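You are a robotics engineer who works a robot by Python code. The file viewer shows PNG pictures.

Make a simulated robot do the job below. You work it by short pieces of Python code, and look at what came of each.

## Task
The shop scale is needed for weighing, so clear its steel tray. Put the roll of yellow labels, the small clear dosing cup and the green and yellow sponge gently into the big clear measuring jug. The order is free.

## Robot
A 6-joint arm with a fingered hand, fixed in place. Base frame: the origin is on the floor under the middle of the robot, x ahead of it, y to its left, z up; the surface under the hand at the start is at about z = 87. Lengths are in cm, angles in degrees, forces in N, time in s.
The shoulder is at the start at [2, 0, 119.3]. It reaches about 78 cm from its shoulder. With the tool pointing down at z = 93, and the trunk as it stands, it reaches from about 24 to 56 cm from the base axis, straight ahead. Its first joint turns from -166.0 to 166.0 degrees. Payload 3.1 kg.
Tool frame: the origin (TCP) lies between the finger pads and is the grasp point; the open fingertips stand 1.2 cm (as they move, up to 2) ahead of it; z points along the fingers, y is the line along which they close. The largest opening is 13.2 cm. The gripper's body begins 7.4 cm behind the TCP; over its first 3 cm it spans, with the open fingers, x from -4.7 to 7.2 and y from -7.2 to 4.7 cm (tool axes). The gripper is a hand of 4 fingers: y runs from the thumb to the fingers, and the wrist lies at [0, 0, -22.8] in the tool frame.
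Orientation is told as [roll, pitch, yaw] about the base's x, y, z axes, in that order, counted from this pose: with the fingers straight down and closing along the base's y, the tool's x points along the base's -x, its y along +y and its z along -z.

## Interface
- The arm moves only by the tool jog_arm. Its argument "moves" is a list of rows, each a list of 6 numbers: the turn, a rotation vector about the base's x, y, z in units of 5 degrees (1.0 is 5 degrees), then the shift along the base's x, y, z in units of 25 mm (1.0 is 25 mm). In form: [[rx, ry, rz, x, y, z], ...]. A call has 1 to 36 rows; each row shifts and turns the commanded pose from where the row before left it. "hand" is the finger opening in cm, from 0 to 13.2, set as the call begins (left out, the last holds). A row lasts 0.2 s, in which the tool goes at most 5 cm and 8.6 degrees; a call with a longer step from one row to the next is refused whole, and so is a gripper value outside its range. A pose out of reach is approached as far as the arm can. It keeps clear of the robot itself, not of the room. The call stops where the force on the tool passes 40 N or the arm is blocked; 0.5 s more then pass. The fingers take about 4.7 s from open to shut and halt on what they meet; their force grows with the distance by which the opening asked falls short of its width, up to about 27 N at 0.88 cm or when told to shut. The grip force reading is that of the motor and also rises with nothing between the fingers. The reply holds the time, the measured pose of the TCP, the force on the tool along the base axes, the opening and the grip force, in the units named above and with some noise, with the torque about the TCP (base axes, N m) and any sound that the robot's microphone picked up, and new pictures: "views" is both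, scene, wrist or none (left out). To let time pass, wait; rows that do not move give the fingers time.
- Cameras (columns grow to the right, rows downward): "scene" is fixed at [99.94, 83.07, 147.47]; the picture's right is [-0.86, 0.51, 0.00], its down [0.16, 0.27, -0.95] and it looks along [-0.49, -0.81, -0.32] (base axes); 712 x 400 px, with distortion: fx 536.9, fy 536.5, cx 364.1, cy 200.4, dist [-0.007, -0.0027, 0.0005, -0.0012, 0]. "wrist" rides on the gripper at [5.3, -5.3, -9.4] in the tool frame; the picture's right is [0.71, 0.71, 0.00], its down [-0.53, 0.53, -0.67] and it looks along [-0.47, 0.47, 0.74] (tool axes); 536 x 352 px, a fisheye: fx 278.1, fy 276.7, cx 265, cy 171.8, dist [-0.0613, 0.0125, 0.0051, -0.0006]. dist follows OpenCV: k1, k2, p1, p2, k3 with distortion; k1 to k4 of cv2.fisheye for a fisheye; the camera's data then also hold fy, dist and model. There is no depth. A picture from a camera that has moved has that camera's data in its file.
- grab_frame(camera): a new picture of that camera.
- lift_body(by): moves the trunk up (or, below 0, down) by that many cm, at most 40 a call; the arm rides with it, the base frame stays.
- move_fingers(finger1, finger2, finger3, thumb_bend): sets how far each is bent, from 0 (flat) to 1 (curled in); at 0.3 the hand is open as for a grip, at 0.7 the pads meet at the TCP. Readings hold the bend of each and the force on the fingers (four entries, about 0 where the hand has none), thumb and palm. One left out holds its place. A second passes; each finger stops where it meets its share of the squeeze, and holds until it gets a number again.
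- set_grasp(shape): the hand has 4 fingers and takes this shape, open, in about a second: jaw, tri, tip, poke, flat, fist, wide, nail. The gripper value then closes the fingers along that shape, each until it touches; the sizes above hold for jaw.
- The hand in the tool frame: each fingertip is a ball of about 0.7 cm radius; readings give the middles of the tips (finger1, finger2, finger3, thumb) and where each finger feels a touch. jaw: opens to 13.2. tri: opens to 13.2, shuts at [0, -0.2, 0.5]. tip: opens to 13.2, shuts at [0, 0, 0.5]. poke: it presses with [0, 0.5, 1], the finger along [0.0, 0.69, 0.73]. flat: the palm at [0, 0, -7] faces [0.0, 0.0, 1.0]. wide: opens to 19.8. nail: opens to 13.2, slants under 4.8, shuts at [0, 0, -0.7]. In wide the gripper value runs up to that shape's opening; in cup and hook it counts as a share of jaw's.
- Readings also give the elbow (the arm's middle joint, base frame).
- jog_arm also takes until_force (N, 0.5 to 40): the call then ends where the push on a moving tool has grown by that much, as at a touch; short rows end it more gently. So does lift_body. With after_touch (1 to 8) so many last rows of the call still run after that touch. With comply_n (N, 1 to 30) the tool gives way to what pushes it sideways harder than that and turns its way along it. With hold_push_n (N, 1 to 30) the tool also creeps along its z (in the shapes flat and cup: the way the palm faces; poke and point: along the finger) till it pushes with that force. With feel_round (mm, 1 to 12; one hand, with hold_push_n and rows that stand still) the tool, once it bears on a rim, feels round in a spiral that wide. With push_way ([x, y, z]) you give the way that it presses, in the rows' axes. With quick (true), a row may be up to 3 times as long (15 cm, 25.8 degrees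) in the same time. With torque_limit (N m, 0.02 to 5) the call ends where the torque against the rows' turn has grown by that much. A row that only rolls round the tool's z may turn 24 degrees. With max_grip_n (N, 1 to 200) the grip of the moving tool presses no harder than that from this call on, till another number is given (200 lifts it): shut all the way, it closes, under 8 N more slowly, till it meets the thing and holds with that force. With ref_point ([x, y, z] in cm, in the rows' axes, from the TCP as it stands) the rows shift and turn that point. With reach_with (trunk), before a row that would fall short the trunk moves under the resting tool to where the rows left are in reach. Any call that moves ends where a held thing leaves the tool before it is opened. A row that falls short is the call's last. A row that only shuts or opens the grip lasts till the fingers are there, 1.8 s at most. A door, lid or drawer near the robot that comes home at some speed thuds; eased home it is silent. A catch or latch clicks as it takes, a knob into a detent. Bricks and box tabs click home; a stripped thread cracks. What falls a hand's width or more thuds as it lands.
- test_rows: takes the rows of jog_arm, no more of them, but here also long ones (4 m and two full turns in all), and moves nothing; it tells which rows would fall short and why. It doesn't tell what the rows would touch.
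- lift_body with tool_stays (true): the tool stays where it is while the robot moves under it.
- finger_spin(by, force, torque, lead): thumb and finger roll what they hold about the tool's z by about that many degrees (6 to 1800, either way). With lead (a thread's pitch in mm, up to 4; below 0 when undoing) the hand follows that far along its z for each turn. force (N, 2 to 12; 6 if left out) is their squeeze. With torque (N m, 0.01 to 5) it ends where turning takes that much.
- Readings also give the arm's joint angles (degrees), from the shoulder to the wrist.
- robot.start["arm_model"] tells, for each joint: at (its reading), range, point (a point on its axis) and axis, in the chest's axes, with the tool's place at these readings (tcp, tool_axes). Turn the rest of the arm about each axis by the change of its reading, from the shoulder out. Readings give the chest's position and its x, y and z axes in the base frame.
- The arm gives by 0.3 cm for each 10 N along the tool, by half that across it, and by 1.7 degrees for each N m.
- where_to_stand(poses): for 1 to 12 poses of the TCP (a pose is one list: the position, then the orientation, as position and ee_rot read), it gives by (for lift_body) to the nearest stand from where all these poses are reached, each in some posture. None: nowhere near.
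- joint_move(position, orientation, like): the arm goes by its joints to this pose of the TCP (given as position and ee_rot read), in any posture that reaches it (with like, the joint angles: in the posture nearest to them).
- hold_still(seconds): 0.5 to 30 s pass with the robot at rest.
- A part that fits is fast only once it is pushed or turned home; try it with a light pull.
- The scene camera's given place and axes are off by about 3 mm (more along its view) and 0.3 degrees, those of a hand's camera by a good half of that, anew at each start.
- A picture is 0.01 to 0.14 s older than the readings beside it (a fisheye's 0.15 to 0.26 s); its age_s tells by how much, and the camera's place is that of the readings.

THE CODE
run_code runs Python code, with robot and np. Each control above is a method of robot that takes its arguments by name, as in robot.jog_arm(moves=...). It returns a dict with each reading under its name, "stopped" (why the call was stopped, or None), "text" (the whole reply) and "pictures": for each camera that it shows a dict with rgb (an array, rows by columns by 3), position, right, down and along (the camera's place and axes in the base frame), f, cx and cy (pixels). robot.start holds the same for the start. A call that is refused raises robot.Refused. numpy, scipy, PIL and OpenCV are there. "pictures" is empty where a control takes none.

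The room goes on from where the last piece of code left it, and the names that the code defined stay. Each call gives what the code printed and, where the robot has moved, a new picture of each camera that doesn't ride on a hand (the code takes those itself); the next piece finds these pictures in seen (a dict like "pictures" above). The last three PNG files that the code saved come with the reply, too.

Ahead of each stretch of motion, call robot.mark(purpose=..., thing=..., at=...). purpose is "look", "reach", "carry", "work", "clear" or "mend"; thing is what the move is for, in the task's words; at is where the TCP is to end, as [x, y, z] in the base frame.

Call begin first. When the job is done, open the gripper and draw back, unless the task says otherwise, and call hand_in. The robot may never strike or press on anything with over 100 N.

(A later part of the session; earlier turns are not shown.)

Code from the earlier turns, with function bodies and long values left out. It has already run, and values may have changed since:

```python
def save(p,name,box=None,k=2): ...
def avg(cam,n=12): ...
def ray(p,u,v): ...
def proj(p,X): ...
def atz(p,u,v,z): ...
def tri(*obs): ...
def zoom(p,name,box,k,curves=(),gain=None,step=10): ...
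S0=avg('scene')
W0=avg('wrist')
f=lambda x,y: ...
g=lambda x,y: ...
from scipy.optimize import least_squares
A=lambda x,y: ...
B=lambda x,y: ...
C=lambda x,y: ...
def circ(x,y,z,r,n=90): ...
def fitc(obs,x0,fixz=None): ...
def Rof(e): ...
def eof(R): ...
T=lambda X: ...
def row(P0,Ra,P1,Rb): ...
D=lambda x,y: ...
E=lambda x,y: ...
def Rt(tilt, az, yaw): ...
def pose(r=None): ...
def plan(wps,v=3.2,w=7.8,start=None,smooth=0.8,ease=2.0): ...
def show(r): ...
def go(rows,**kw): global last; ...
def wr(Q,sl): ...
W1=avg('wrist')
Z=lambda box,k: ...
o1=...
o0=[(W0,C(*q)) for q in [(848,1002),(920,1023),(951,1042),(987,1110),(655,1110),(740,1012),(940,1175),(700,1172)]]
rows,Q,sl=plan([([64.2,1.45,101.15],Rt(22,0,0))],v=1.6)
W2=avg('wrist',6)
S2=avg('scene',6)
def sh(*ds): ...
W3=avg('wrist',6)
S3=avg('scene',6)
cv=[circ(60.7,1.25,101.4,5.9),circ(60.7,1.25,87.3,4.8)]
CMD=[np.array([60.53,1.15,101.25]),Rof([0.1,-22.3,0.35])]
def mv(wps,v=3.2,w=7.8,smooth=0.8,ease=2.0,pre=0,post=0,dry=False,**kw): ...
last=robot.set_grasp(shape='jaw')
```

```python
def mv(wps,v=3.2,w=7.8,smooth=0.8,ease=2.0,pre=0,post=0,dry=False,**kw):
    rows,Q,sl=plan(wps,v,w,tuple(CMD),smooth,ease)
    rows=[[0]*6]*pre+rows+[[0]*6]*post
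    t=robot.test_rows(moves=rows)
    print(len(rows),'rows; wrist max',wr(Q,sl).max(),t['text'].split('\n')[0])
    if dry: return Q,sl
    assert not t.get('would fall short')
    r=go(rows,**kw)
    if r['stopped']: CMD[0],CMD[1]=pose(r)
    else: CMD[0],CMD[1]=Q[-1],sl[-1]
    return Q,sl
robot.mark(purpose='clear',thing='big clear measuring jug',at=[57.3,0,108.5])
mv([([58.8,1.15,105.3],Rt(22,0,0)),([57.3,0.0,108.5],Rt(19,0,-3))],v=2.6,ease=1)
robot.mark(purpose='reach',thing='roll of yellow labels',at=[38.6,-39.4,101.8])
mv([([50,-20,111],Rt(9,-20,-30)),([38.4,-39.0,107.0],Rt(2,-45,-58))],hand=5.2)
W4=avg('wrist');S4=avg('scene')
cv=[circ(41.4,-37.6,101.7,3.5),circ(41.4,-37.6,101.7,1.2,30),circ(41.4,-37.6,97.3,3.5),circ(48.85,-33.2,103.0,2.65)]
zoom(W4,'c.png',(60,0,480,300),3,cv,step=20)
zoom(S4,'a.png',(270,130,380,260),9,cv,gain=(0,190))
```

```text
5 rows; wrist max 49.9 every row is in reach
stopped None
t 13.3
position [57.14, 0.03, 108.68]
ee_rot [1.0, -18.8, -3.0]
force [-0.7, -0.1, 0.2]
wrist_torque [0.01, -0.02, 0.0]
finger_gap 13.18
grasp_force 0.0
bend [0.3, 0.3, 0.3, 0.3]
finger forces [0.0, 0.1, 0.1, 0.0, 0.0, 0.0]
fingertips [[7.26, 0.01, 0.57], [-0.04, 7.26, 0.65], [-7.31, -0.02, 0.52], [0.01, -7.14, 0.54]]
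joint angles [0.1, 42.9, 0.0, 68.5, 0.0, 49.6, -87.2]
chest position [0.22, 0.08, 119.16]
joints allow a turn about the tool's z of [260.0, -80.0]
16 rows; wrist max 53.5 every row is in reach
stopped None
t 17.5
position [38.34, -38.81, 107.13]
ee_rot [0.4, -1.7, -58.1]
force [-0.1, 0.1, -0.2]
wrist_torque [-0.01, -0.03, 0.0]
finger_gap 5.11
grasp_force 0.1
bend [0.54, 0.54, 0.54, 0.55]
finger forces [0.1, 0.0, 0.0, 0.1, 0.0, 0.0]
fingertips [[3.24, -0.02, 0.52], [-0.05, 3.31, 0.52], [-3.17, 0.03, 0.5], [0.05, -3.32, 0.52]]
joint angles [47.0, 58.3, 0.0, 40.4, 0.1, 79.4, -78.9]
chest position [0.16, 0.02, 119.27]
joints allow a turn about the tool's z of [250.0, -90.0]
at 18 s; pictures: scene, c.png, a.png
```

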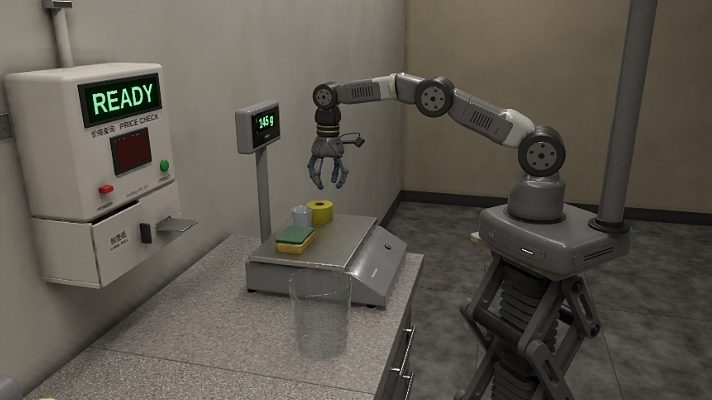

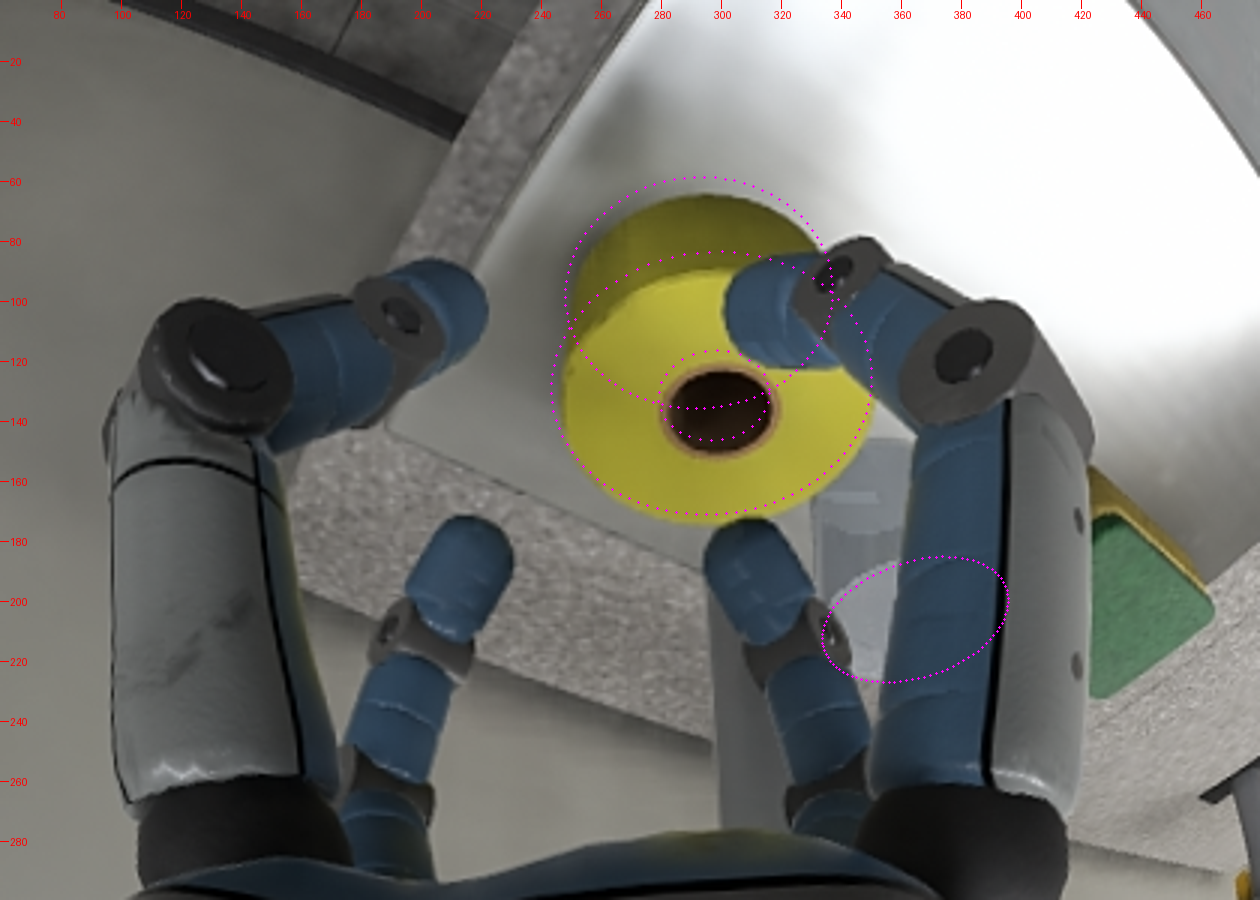

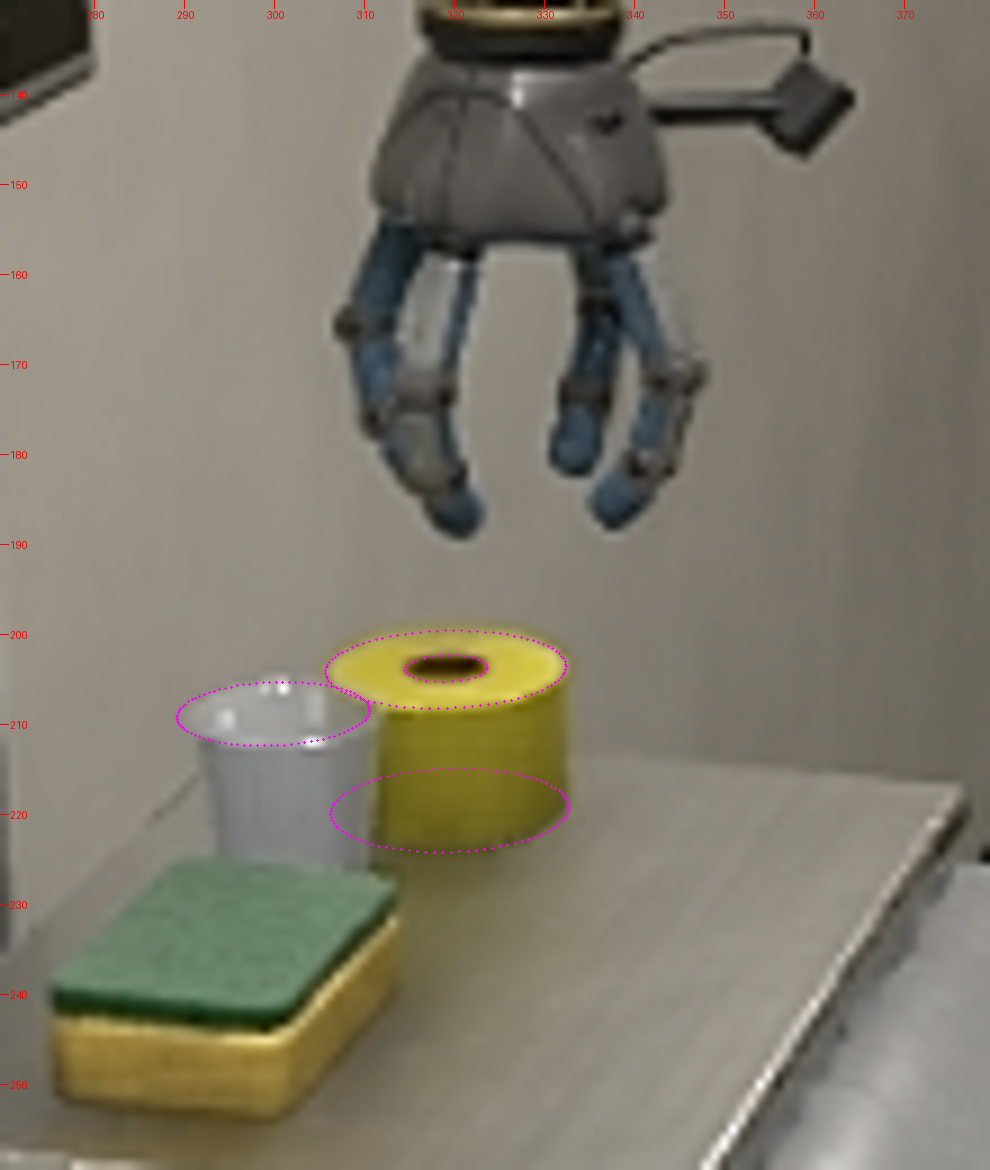

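```python
W4=avg('wrist',30)
zoom(W4,'c.png',(270,112,330,162),16,gain=(0,70))
zoom(W4,'d.png',(240,55,365,185),8)
P,R=pose()
for q in [(833,275),(963,354)]:
    o,d=ray(W4,*D(*q)); o=(o-P)@R; d=d@R
    print(q,[(o+d*(y-o[1])/d[1]).round(2) for y in (-0.7,-0.85)])
for q in [(402,317),(218,357)]:
    o,d=ray(W4,*D(*q)); o=(o-P)@R; d=d@R
    print(q,[(o+d*(x-o[0])/d[0]).round(2) for x in (0.7,0.85)])
print(tri((W4,*D(719,411)),(S0,*A(765,198))))
```

```text
(833, 275) [array([ 4.06, -0.7 , -0.77]), array([ 4.1 , -0.85, -1.05])]
(963, 354) [array([ 4.84, -0.7 , -3.44]), array([ 4.85, -0.85, -3.64])]
(402, 317) [array([ 0.7 , -4.08, -1.87]), array([ 0.85, -4.12, -2.12])]
(218, 357) [array([ 0.7 , -5.42, -4.14]), array([ 0.85, -5.42, -4.32])]
(array([ 41.54, -37.49, 101.87]), [0.12, 0.12])
at 18 s; pictures: c.png, d.png
```

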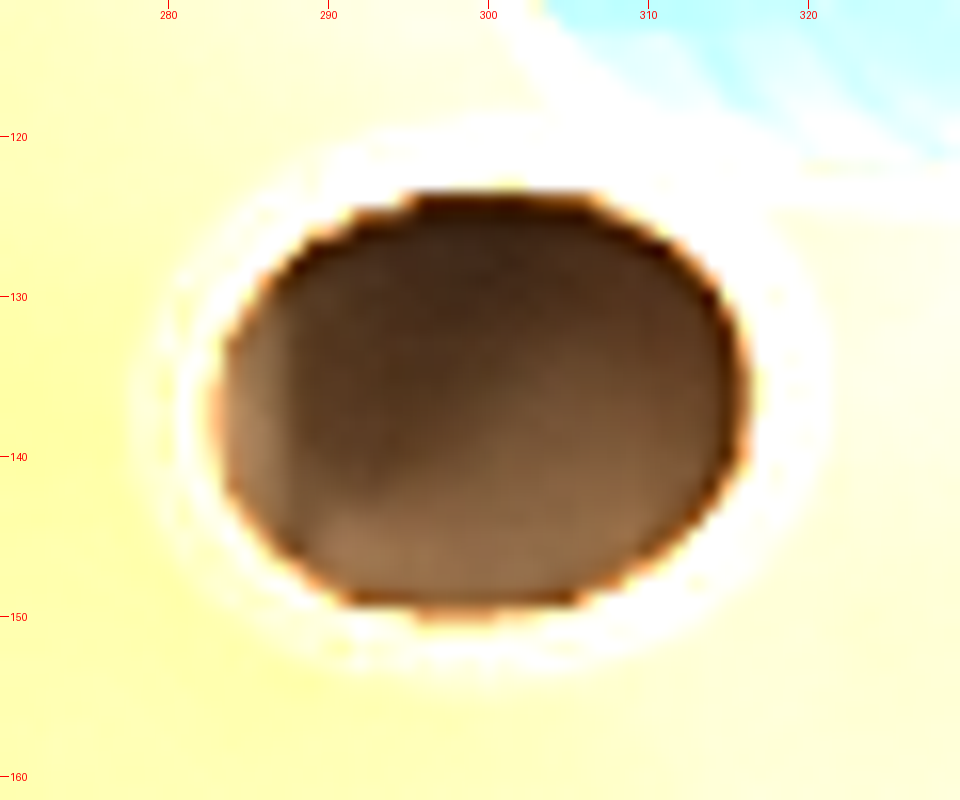

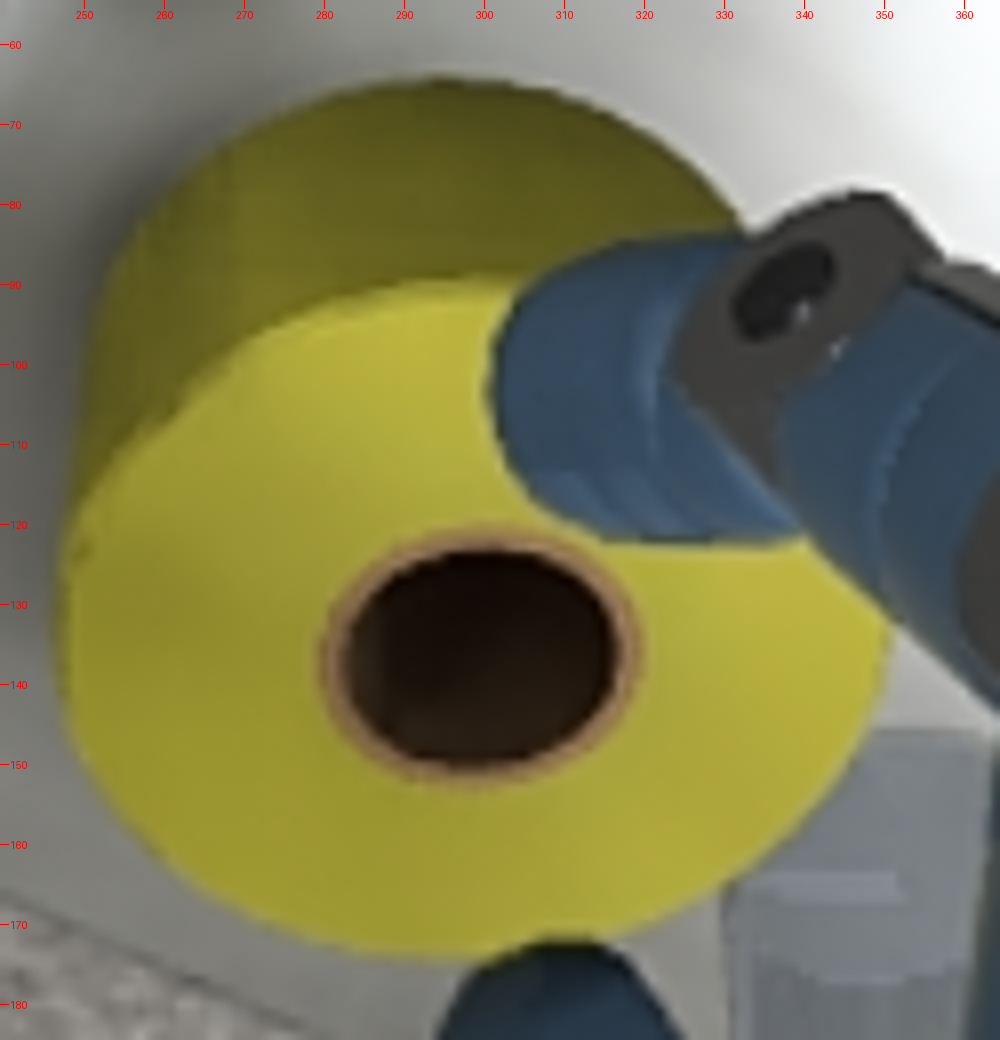

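```python
F=Z((240,55),8)
top=[(W4,F(*q)) for q in [(55,620),(80,505),(150,430),(250,335),(360,290),(470,275),(892,640),(870,725),(800,820),(720,875),(600,930),(430,958),(300,937),(180,872),(100,785),(65,700)]]
hole=[(W4,F(*q)) for q in [(343,660),(380,590),(480,548),(580,580),(618,650),(580,735),(480,768),(380,735)]]
bot=[(W4,F(*q)) for q in [(100,300),(150,210),(240,135),(340,92),(440,76),(560,98),(660,150),(740,225)]]
print(fitc(top,[41,-37,101,3],101.8),fitc(hole,[41,-37,101,1],101.8),fitc(bot,[41,-37,97,3],97.3))
P,R=pose()
def ball(c,r,p,n=24):
    d=c-p['position'];d/=np.linalg.norm(d);a=np.cross(d,[0,0,1.]);a/=np.linalg.norm(a);b=np.cross(d,a)
    t=np.linspace(0,2*np.pi,n,endpoint=False); return c+r*(np.outer(np.cos(t),a)+np.outer(np.sin(t),b))
def tipsW(r=None):
    r=r or last; P,R=pose(r); return np.array(r['fingertips'])@R.T+P
zoom(W4,'c.png',(160,60,380,240),5,[ball(c,.7,W4) for c in tipsW()])
print(tipsW())
```

```text
(array([ 41.68, -37.52, 101.8 ,   3.45]), np.float64(0.1)) (array([ 41.79, -37.52, 101.8 ,   1.13]), np.float64(0.02)) (array([ 41.85, -37.58,  97.3 ,   3.47]), np.float64(0.03))
[[ 36.62287026 -36.08229237 106.51398334]
 [ 41.18730955 -37.11393758 106.63482265]
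 [ 40.05067911 -41.4949457  106.72448359]
 [ 35.50666946 -40.5337043  106.58559064]]
at 18 s; pictures: c.png
```

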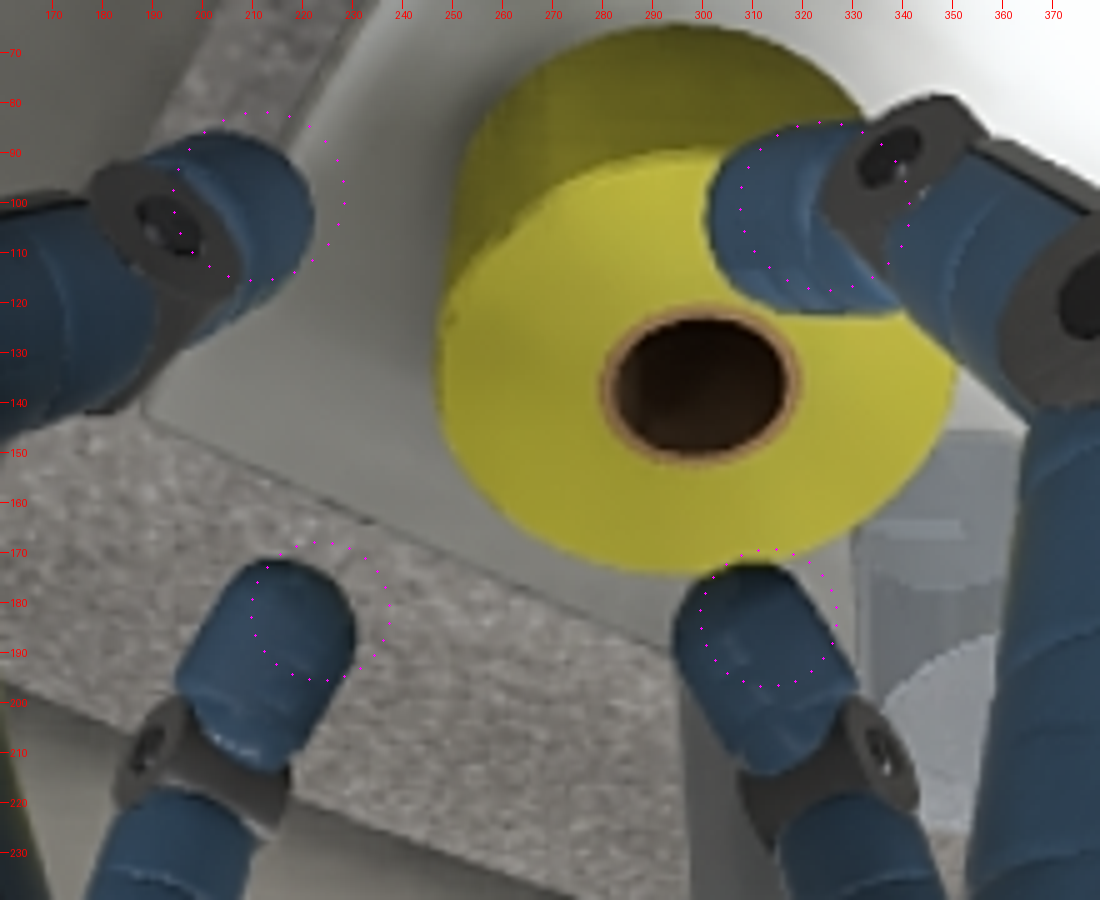

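```python
def fix(p):
    if p['model']=='fisheye' and not p.get('fixed'):
        p['position']=p['position']+0.26*p['right']-0.13*p['down']; p['fixed']=True
    return p
for p in (W0,W1,W2,W3,W4): fix(p)
def pins(W,r,f1,th):
    P,R=pose(r)
    for q in f1:
        o,d=ray(W,*D(*q)); o=(o-P)@R; d=d@R
        print('f1',[(o+d*(y-o[1])/d[1]).round(2) for y in (-0.7,-0.85)])
    for q in th:
        o,d=ray(W,*D(*q)); o=(o-P)@R; d=d@R
        print('th',[(o+d*(x-o[0])/d[0]).round(2) for x in (0.7,0.85)])
pins(W0,robot.start,[(1005,168),(1038,335)],[(201,173),(172,338)])
pins(W4,last,[(833,275),(963,354)],[(402,317),(218,357)])
print(fitc(top,[41,-37,101,3],101.8),fitc(hole,[41,-37,101,1],101.8),fitc(bot,[41,-37,97,3],97.3))
print(tri((W4,*D(719,411)),(S0,*A(765,198))))
print('tray corner',tri((S0,*f(622,484)),(W0,*g(679,309))))
print(fitc(o1+o0,[64,1,101,6]))
zoom(W4,'c.png',(160,60,380,240),5,[ball(c,.7,W4) for c in tipsW()])
zoom(S4,'a.png',(295,130,370,215),13,[ball(c,.7,S4) for c in tipsW()],gain=(0,170))
```

```text
f1 [array([ 6.96, -0.7 , -1.18]), array([ 6.91, -0.85, -1.45])]
f1 [array([ 5.95, -0.7 , -3.83]), array([ 5.93, -0.85, -4.02])]
th [array([ 0.7 , -6.98, -1.17]), array([ 0.85, -6.93, -1.43])]
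th [array([ 0.7 , -5.92, -3.75]), array([ 0.85, -5.9 , -3.93])]
f1 [array([ 4.34, -0.7 , -0.9 ]), array([ 4.38, -0.85, -1.18])]
f1 [array([ 5.1 , -0.7 , -3.51]), array([ 5.11, -0.85, -3.7 ])]
th [array([ 0.7 , -3.89, -1.35]), array([ 0.85, -3.93, -1.6 ])]
th [array([ 0.7 , -5.31, -3.75]), array([ 0.85, -5.31, -3.93])]
(array([ 41.58, -37.25, 101.8 ,   3.43]), np.float64(0.1)) (array([ 41.69, -37.25, 101.8 ,   1.12]), np.float64(0.02)) (array([ 41.76, -37.31,  97.3 ,   3.45]), np.float64(0.03))
(array([ 41.55, -37.27, 101.87]), [0.01, 0.01])
tray corner (array([49.6 , -9.25, 97.24]), [0.05, 0.05])
(array([ 64.47,   1.52, 101.27,   6.05]), np.float64(0.14))
at 18 s; pictures: c.png, a.png
```

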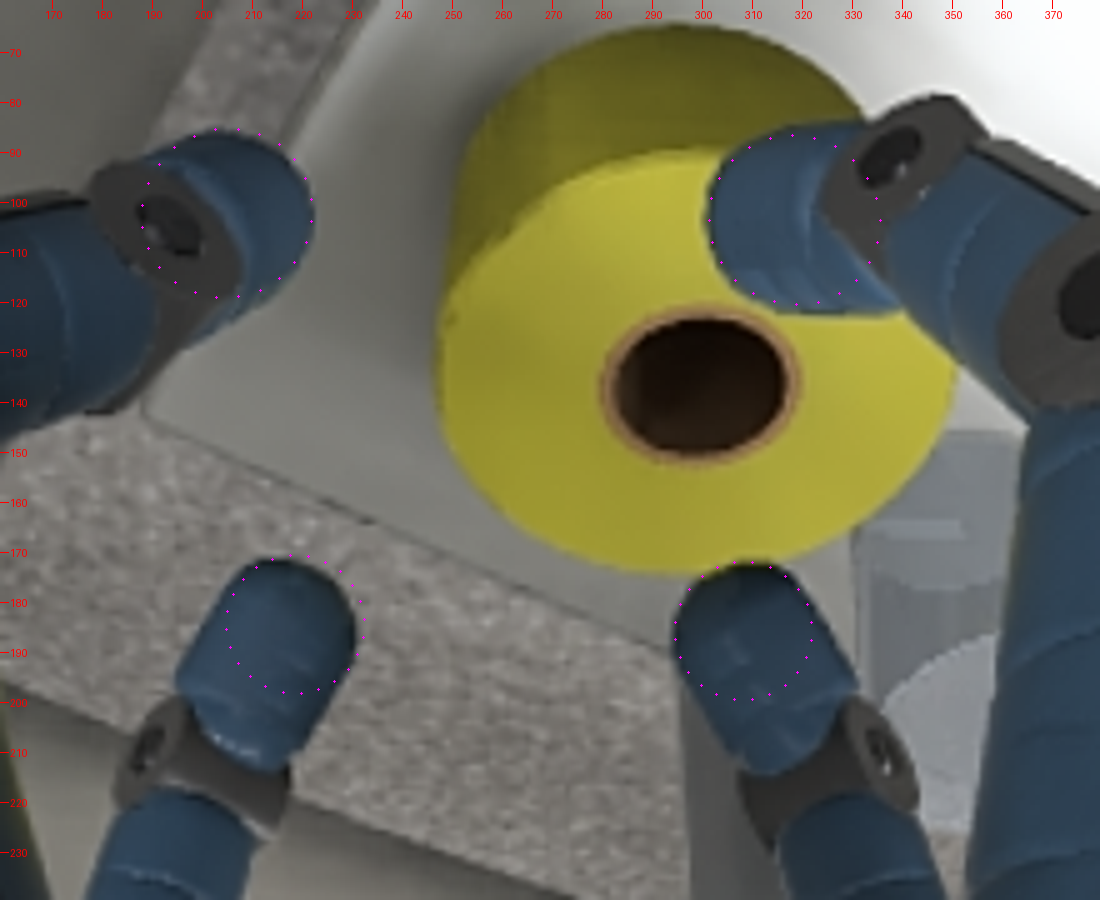

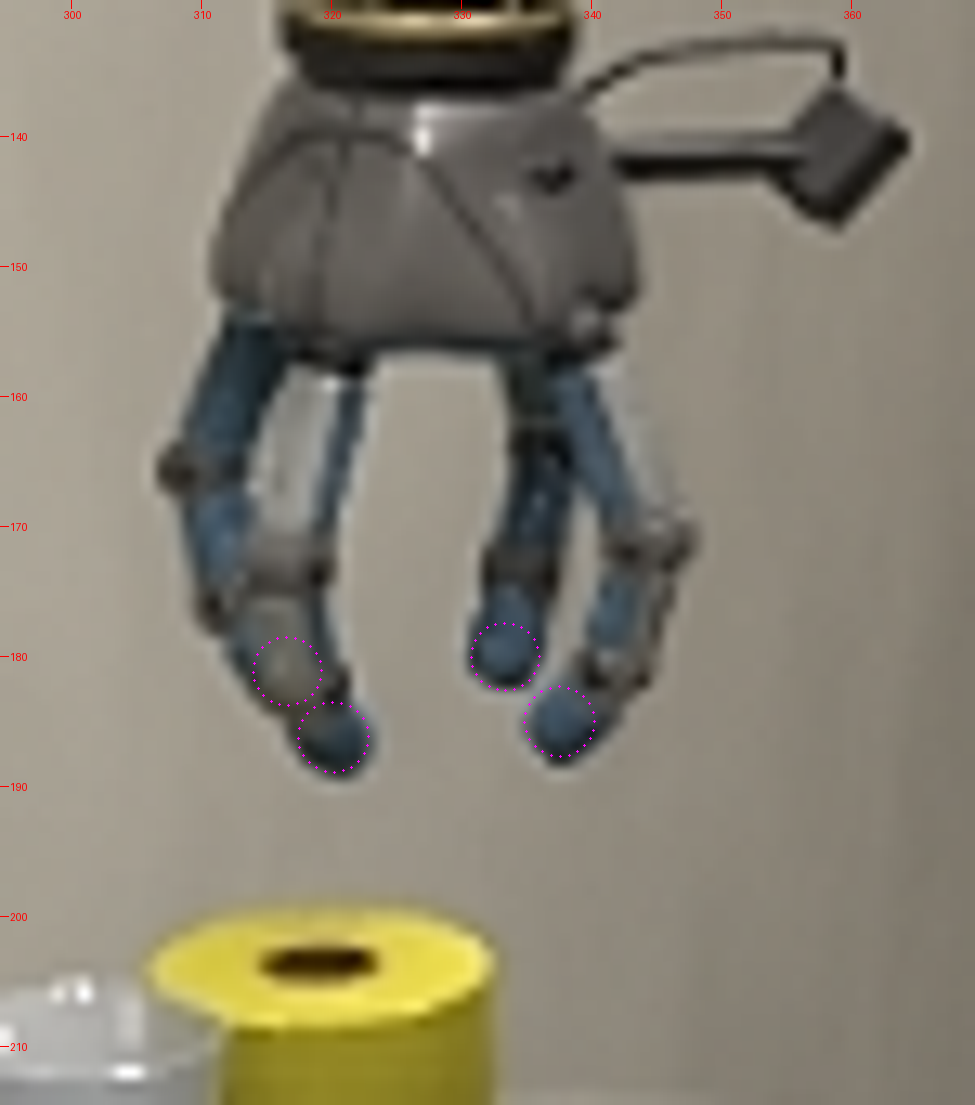

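```python
from scipy.optimize import minimize, fsolve
def finger(r,thumb=False,z=0.52):
    L=(4.22,2.78,1.78)
    def fk(q):
        a=[q[0],q[0]-q[1],q[0]-q[1]-(np.radians(-14) if thumb else .6*q[1])]
        p=[np.array([3.6,-7.4])]
        for l,t in zip(L,a): p.append(p[-1]+l*np.array([np.sin(t),np.cos(t)]))
        return np.array(p)
    q=least_squares(lambda q:fk(q)[-1]-[r,z],[.3,.7]).x; return fk(q)
print(finger(3.25).round(2),finger(3.3,True).round(2))
DIRS=[(1,0),(0,1),(-1,0),(0,-1)]
def hand(rs):
    S=[];N=[]
    for i,(r,d) in enumerate(zip(rs,DIRS)):
        p=finger(r,i==3)
        for k,(ra,rb) in enumerate([(.85,.82),(.82,.75),(.75,.7)]):
            for t in np.linspace(0,1,6):
                q=p[k]*(1-t)+p[k+1]*t; S.append([q[0]*d[0],q[0]*d[1],q[1],ra*(1-t)+rb*t]);N.append(f'f{i+1}l{k+1}')
    for z,r in [(-7.3,4.4),(-8,4.45),(-8.5,4.4),(-9,4.4),(-9.5,4.4),(-10,4.4),(-10.7,4.4),(-11.4,4.4)]:
        for c in circ(0,0,z,r-.2,24): S.append([*c,.2]);N.append('palm')
    for r in np.linspace(4,7.5,8): S.append([r*.707,-r*.707,-10.6,.55]);N.append('bracket')
    S.append([5.9,-5.9,-10.5,1.6]);N.append('cam')
    return np.array(S),N
JUG=np.array([60.6,1.3])
def jugd(X):
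    r=np.linalg.norm(X[:,:2]-JUG,axis=1); z=X[:,2]
    a=np.array([4.9,87.2]);b=np.array([5.83,101.3]);q=np.stack([r,z],1)
    t=(((q-a)@(b-a))/((b-a)@(b-a))).clip(0,1); c=a+t[:,None]*(b-a)
    d=np.linalg.norm(q-c,axis=1)
    return np.where((t<1)&(r>c[:,0])&(r<7),-d,d)-.1
def clear(S,N,P,R):
    d=jugd(S[:,:3]@R.T+P)-S[:,3]; o={}
    for n,x in zip(N,d): o[n[:2]]=min(o.get(n[:2],9),round(float(x),2))
    return d,o
def withroll(e,rs,tp=4,d=.7):
    S,N=hand(rs)
    Rp=Rt(tp,90,0); tip=Rp@np.array([0,rs[1],.52]); c=np.array([0,tip[1]+.42,tip[2]+d])
    X=np.vstack([circ(c[0],c[1],c[2],3.45,36),circ(c[0],c[1],c[2]-4.55,3.45,36)])@Rp
    return np.vstack([S,np.c_[X,np.zeros(len(X))]]),N+['ro']*len(X)
SH=np.array([2.06,0,119.3])
for e in (3.2,3.45,3.7,3.9,4.08):
    s=np.sqrt(4.15**2-e**2); S,N=withroll(e,[s,e-.42,s,max(.6,4.15-e)])
    def ps(q):
        R=Rt(np.hypot(q[2],q[3]),np.degrees(np.arctan2(q[3],q[2])),77)
        z=87.3-(S[-36:,:3]@R.T)[:,2].min(); return np.array([q[0],q[1],z]),R
    def cost(q):
        P,R=ps(q); d,_=clear(S,N,P,R)
        return np.log(np.exp(-d*25).sum())/25+5*max(0,np.linalg.norm(P-22.8*R[:,2]-SH)-54.2)
    r=minimize(cost,[62.6,1.0,17,-1],method='Nelder-Mead'); P,R=ps(r.x)
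    print(e,round(s,2),r.x.round(2),P.round(2),clear(S,N,P,R)[1])
```

```text
[[ 3.6  -7.4 ]
 [ 5.21 -3.5 ]
 [ 4.4  -0.84]
 [ 3.25  0.52]] [[ 3.6  -7.4 ]
 [ 5.3  -3.54]
 [ 3.84 -1.18]
 [ 3.3   0.52]]
3.2 2.64 [62.22  1.65 19.33  6.81] [62.22  1.65 93.68] {'f1': -0.18, 'f2': 0.29, 'f3': -0.18, 'f4': 0.71, 'pa': -0.12, 'br': 2.08, 'ca': 2.11, 'ro': -0.09}
3.45 2.31 [62.47  1.48 20.31  4.94] [62.47  1.48 93.85] {'f1': -0.01, 'f2': 0.38, 'f3': -0.01, 'f4': 0.79, 'pa': 0.04, 'br': 2.43, 'ca': 2.36, 'ro': 0.08}
3.7 1.88 [62.56  1.   20.31 -2.26] [62.56  1.   94.03] {'f1': 0.22, 'f2': 0.39, 'f3': 0.22, 'f4': 0.85, 'pa': 0.28, 'br': 3.37, 'ca': 2.93, 'ro': 0.32}
3.9 1.42 [62.89  0.77 20.8  -4.8 ] [62.89  0.77 94.19] {'f1': 0.5, 'f2': 0.63, 'f3': 0.5, 'f4': 0.56, 'pa': 0.54, 'br': 3.75, 'ca': 3.29, 'ro': 0.58}
4.08 0.76 [63.02  0.74 21.84 -5.04] [63.02  0.74 94.35] {'f1': 1.06, 'f2': 0.64, 'f3': 1.06, 'f4': 0.52, 'pa': 0.54, 'br': 3.91, 'ca': 3.46, 'ro': 0.6}
at 18 s; pictures: none, as the robot has not moved
```

```python
_avg=avg
def avg(cam,n=10): return fix(_avg(cam,n))
HOLE=np.array([41.62,-37.26,101.85]); u32=np.array([np.cos(np.radians(32)),np.sin(np.radians(32)),0])
Rp=Rt(4,32,-58)
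tcp=HOLE+[0,0,.6]-Rp@np.array([0,3.6,.52])
print(tcp)
robot.mark(purpose='reach',thing='roll of yellow labels',at=[38.3,-39.35,101.4])
mv([(tcp,Rp)],v=1.3,hand=5.8,post=1)
W5=avg('wrist');S5=avg('scene')
print(tipsW())
cv=[circ(*HOLE,3.45),circ(*HOLE,1.12,30)]
zoom(W5,'c.png',(160,60,420,280),5,cv+[ball(c,.7,W5) for c in tipsW()])
zoom(S5,'a.png',(290,160,360,230),13,cv,gain=(0,190))
```

```text
[ 38.54370218 -39.18228422 102.71761   ]
7 rows; wrist max 53.5 every row is in reach
stopped None
t 19.0
position [38.53, -39.08, 102.78]
ee_rot [3.6, 0.3, -58.0]
force [0.4, -0.2, -0.5]
wrist_torque [0.0, -0.01, 0.02]
finger_gap 5.72
grasp_force 0.0
bend [0.52, 0.53, 0.52, 0.53]
finger forces [0.1, 0.1, 0.0, 0.0, 0.0, 0.0]
fingertips [[3.62, 0.04, 0.52], [0.05, 3.51, 0.47], [-3.62, 0.01, 0.45], [-0.01, -3.56, 0.54]]
joint angles [48.6, 63.7, 0.0, 39.3, 3.8, 76.7, -81.4]
chest position [0.17, 0.01, 119.27]
joints allow a turn about the tool's z of [250.0, -90.0]
[[ 36.67183023 -35.96935733 102.28249899]
 [ 41.4986167  -37.16450892 102.53158737]
 [ 40.47946303 -42.12763861 102.31256784]
 [ 35.5488444  -40.94991681 102.01748941]]
at 19 s; pictures: scene, c.png, a.png
```

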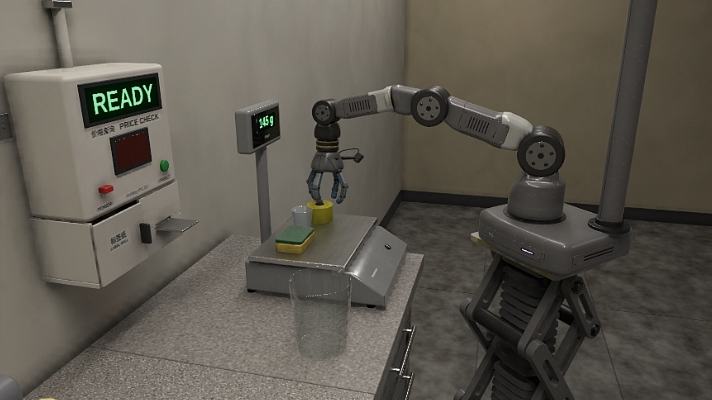

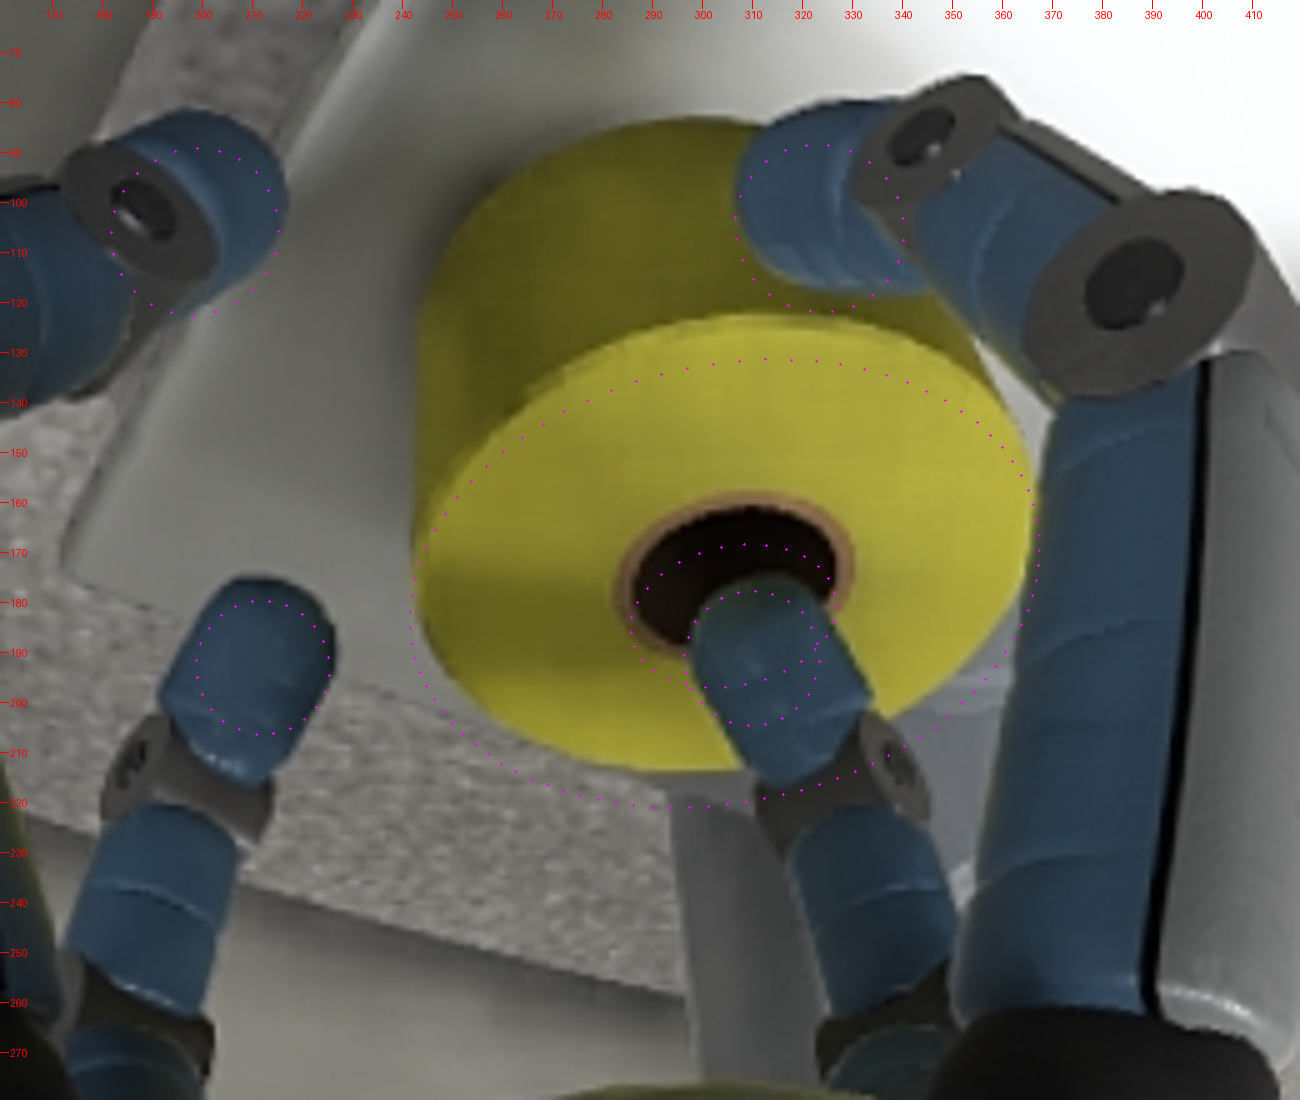

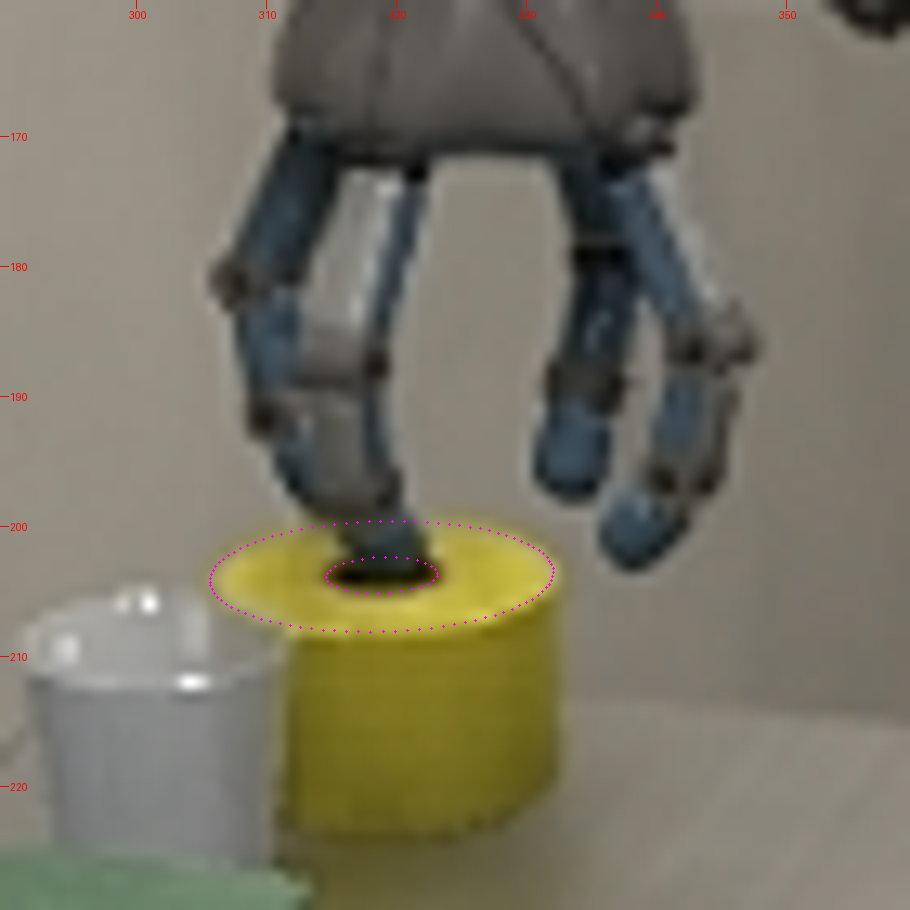

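```python
P,R=pose()
print('W5 in tool',(W5['position']-P)@R, W5['right']@R,W5['down']@R,W5['along']@R)
P4,R4=np.array([38.34,-38.81,107.13]),Rof([0.4,-1.7,-58.1])
print('W4 in tool',(W4['position']-P4)@R4, W4['right']@R4,W4['down']@R4,W4['along']@R4)
P0,R0_=pose(robot.start)
print('W0 in tool',(W0['position']-P0)@R0_, W0['right']@R0_,W0['down']@R0_,W0['along']@R0_)
for i in range(3):
    r=robot.grab_frame(camera='wrist'); print(r['text'],r['pictures']['wrist']['position'])
F=Z((160,60),5)
top5=[(W5,F(*q)) for q in [(415,590),(440,490),(520,400),(640,335),(780,313),(900,325),(1000,385),(1035,470),(1000,600),(920,695),(700,772),(560,750),(450,680)]]
print(fitc(top+top5,[41,-37,101,3]),fitc(top5,[41,-37,101,3],101.85))
```

```text
W5 in tool [ 5.64274365 -5.36019933 -9.37762678] [ 0.70668522  0.70760822 -0.00087107] [-0.52611049  0.52459633 -0.66934543] [-0.4731579   0.47340437  0.74302381]
W4 in tool [ 5.3682497  -5.19010946 -9.3559852 ] [0.70698419 0.70709841 0.0008611 ] [-0.52524165  0.52579687 -0.66905972] [-0.47365098  0.4725963   0.74319452]
W0 in tool [ 5.52572205 -5.323988   -9.4534426 ] [ 0.70569543  0.7085     -0.00323168] [-0.52986368  0.5246     -0.66627623] [-0.47049919  0.4719      0.74572231]
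taken [ 30.56 -37.76 111.91]
taken [ 30.56 -37.76 111.91]
taken [ 30.56 -37.76 111.91]
(array([ 42.72, -37.2 , 100.17,   3.85]), np.float64(0.24)) (array([ 40.94, -37.17, 101.85,   3.31]), np.float64(0.15))
at 19 s; pictures: none, as the robot has not moved
```

```python
poses={'W0':(W0,[40.57,-19.72,122.44],[0,-.1,0]),'W1':(W1,[61.67,1.54,107.41],[-.1,-21.7,-.3]),'W2':(W2,[64.18,1.14,101.29],[0,-22.2,.4]),'W3':(W3,[60.45,1.07,101.35],[0,-22.2,.4]),'W4':(W4,P4,[.4,-1.7,-58.1]),'W5':(W5,last['position'],last['ee_rot'])}
for k,(W,p,e) in poses.items():
    print(k,((W['position']-0.26*W['right']+0.13*W['down']-np.array(p))@Rof(e)).round(2))
CAMT=np.array([5.37,-5.19,-9.36]);CR=np.array([.7071,.7071,0]);CD=np.array([-.5255,.5255,-.669]);CA=np.array([-.473,.473,.7432])
def setcam(W,P,R):
    W['position']=np.array(P)+R@CAMT;W['right']=R@CR;W['down']=R@CD;W['along']=R@CA; return W
for k,(W,p,e) in poses.items(): setcam(W,p,Rof(e))
def avg(cam,n=10):
    p=_avg(cam,n)
    if cam=='wrist':
        P,R=pose(); print('reported camera in tool',((p['position']-P)@R).round(2)); setcam(p,P,R)
    return p
print(fitc(top+top5,[41,-37,101,3]),fitc(top5,[41,-37,101,3],101.85),fitc(top,[41,-37,101,3],101.85))
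hole5=[(W5,F(*q)) for q in [(632,595),(660,540),(750,505),(820,525),(837,565),(660,640)]]
bot5=[(W5,F(*q)) for q in [(425,290),(460,220),(530,158),(620,122),(700,116),(760,125)]]
print(fitc(hole+hole5,[41,-37,101,1]),fitc(bot+bot5,[41,-37,97,3]))
print(tri((W5,*F(735,580)),(S0,*A(765,198))))
zoom(W5,'c.png',(160,60,420,280),5,cv+[ball(c,.7,W5) for c in tipsW()])
```

```text
W0 [ 5.27 -5.44 -9.55]
W1 [ 5.25 -5.48 -9.57]
W2 [ 5.08 -5.35 -9.41]
W3 [ 5.45 -5.33 -9.32]
W4 [ 5.12 -5.31 -9.44]
W5 [ 5.39 -5.48 -9.46]
(array([ 42.35, -37.27, 100.76,   3.67]), np.float64(0.18)) (array([ 41.21, -37.31, 101.85,   3.3 ]), np.float64(0.15)) (array([ 41.54, -37.23, 101.85,   3.42]), np.float64(0.09))
(array([ 42.45, -37.27, 100.79,   1.21]), np.float64(0.04)) (array([ 42.57, -37.34,  95.9 ,   3.71]), np.float64(0.04))
(array([ 41.44, -37.36, 101.78]), [0.07, 0.07])
at 19 s; pictures: c.png
```

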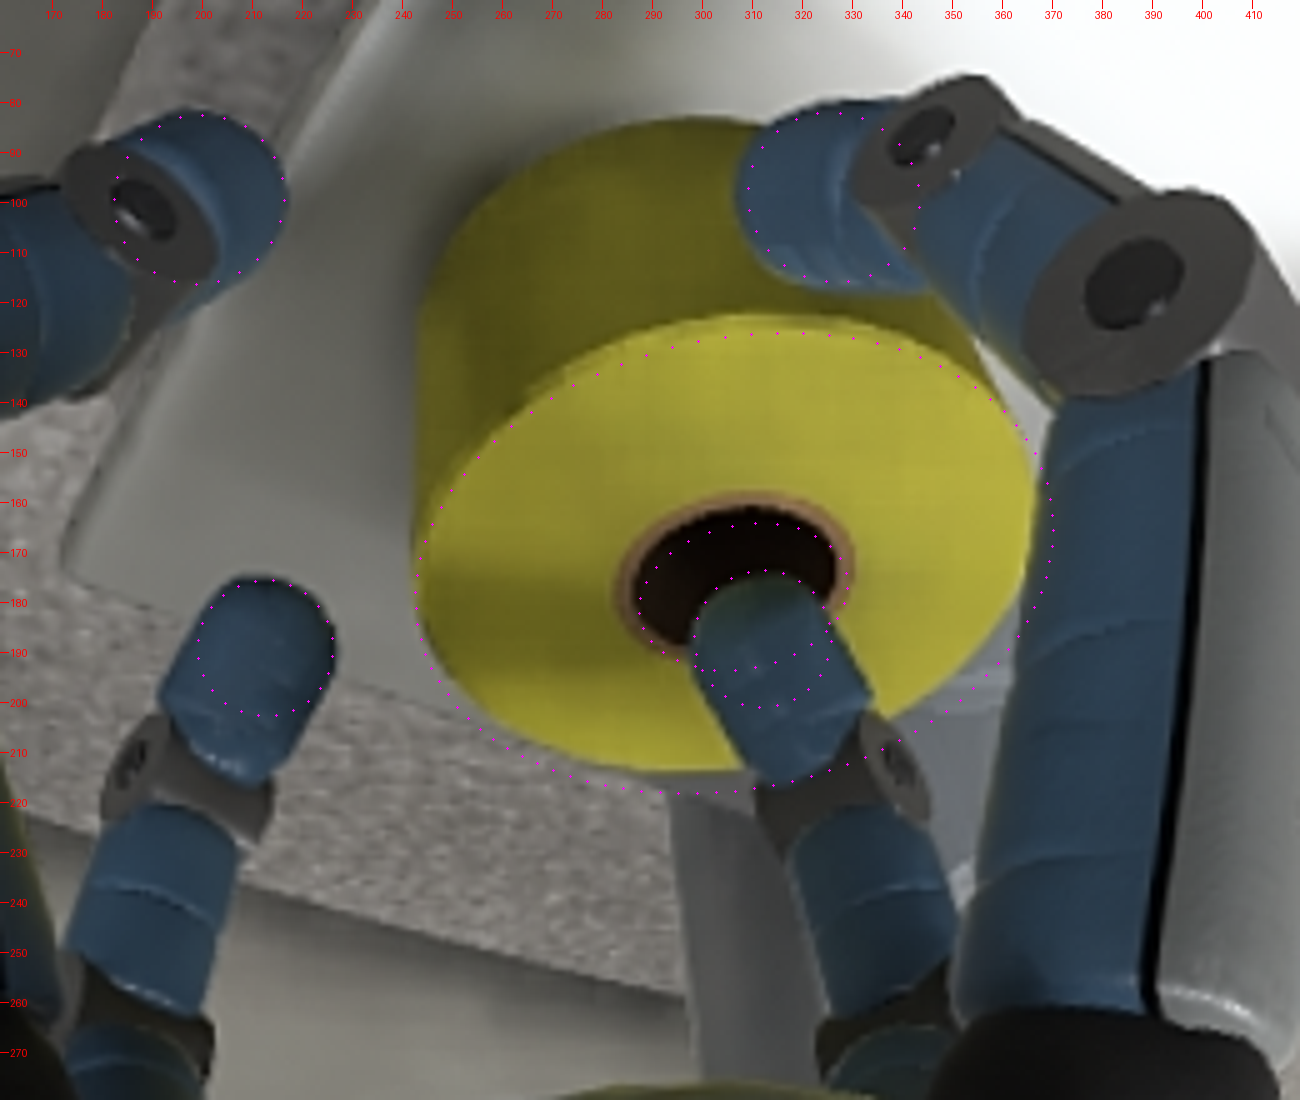

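```python
r=go(sh((-.08,-.14,-.25),(-.07,-.08,-.4),(-.09,-.05,-.45),(-.08,-.05,-.4),(0,0,0),(0,0,0)),until_force=3,max_grip_n=12)
W6=avg('wrist');S6=avg('scene')
print(tipsW())
zoom(W6,'c.png',(160,60,420,280),5,[ball(c,.7,W6) for c in tipsW()])
zoom(S6,'a.png',(230,100,360,230),8,gain=(0,190))
```

```text
stopped None
t 20.4
position [38.21, -39.57, 101.43]
ee_rot [3.6, 0.3, -58.0]
force [-0.2, 0.6, 0.4]
wrist_torque [-0.04, -0.03, 0.01]
finger_gap 5.74
grasp_force 0.1
bend [0.52, 0.53, 0.52, 0.53]
finger forces [0.1, 0.1, 0.1, 0.0, 0.0, 0.0]
fingertips [[3.62, 0.04, 0.52], [-0.01, 3.6, 0.49], [-3.62, 0.01, 0.45], [-0.01, -3.56, 0.54]]
joint angles [49.2, 64.9, 0.0, 39.9, 3.8, 74.9, -82.0]
chest position [0.17, 0.01, 119.27]
mean force [-0.1, -0.1, -0.39]
joints allow a turn about the tool's z of [250.0, -90.0]
reported camera in tool [ 5.39 -5.28 -9.43]
[[ 36.35183023 -36.45935733 100.93249899]
 [ 41.28761042 -37.65706347 101.16696402]
 [ 40.15946303 -42.61763861 100.96256784]
 [ 35.2288444  -41.43991681 100.66748941]]
at 20 s; pictures: scene, c.png, a.png
```

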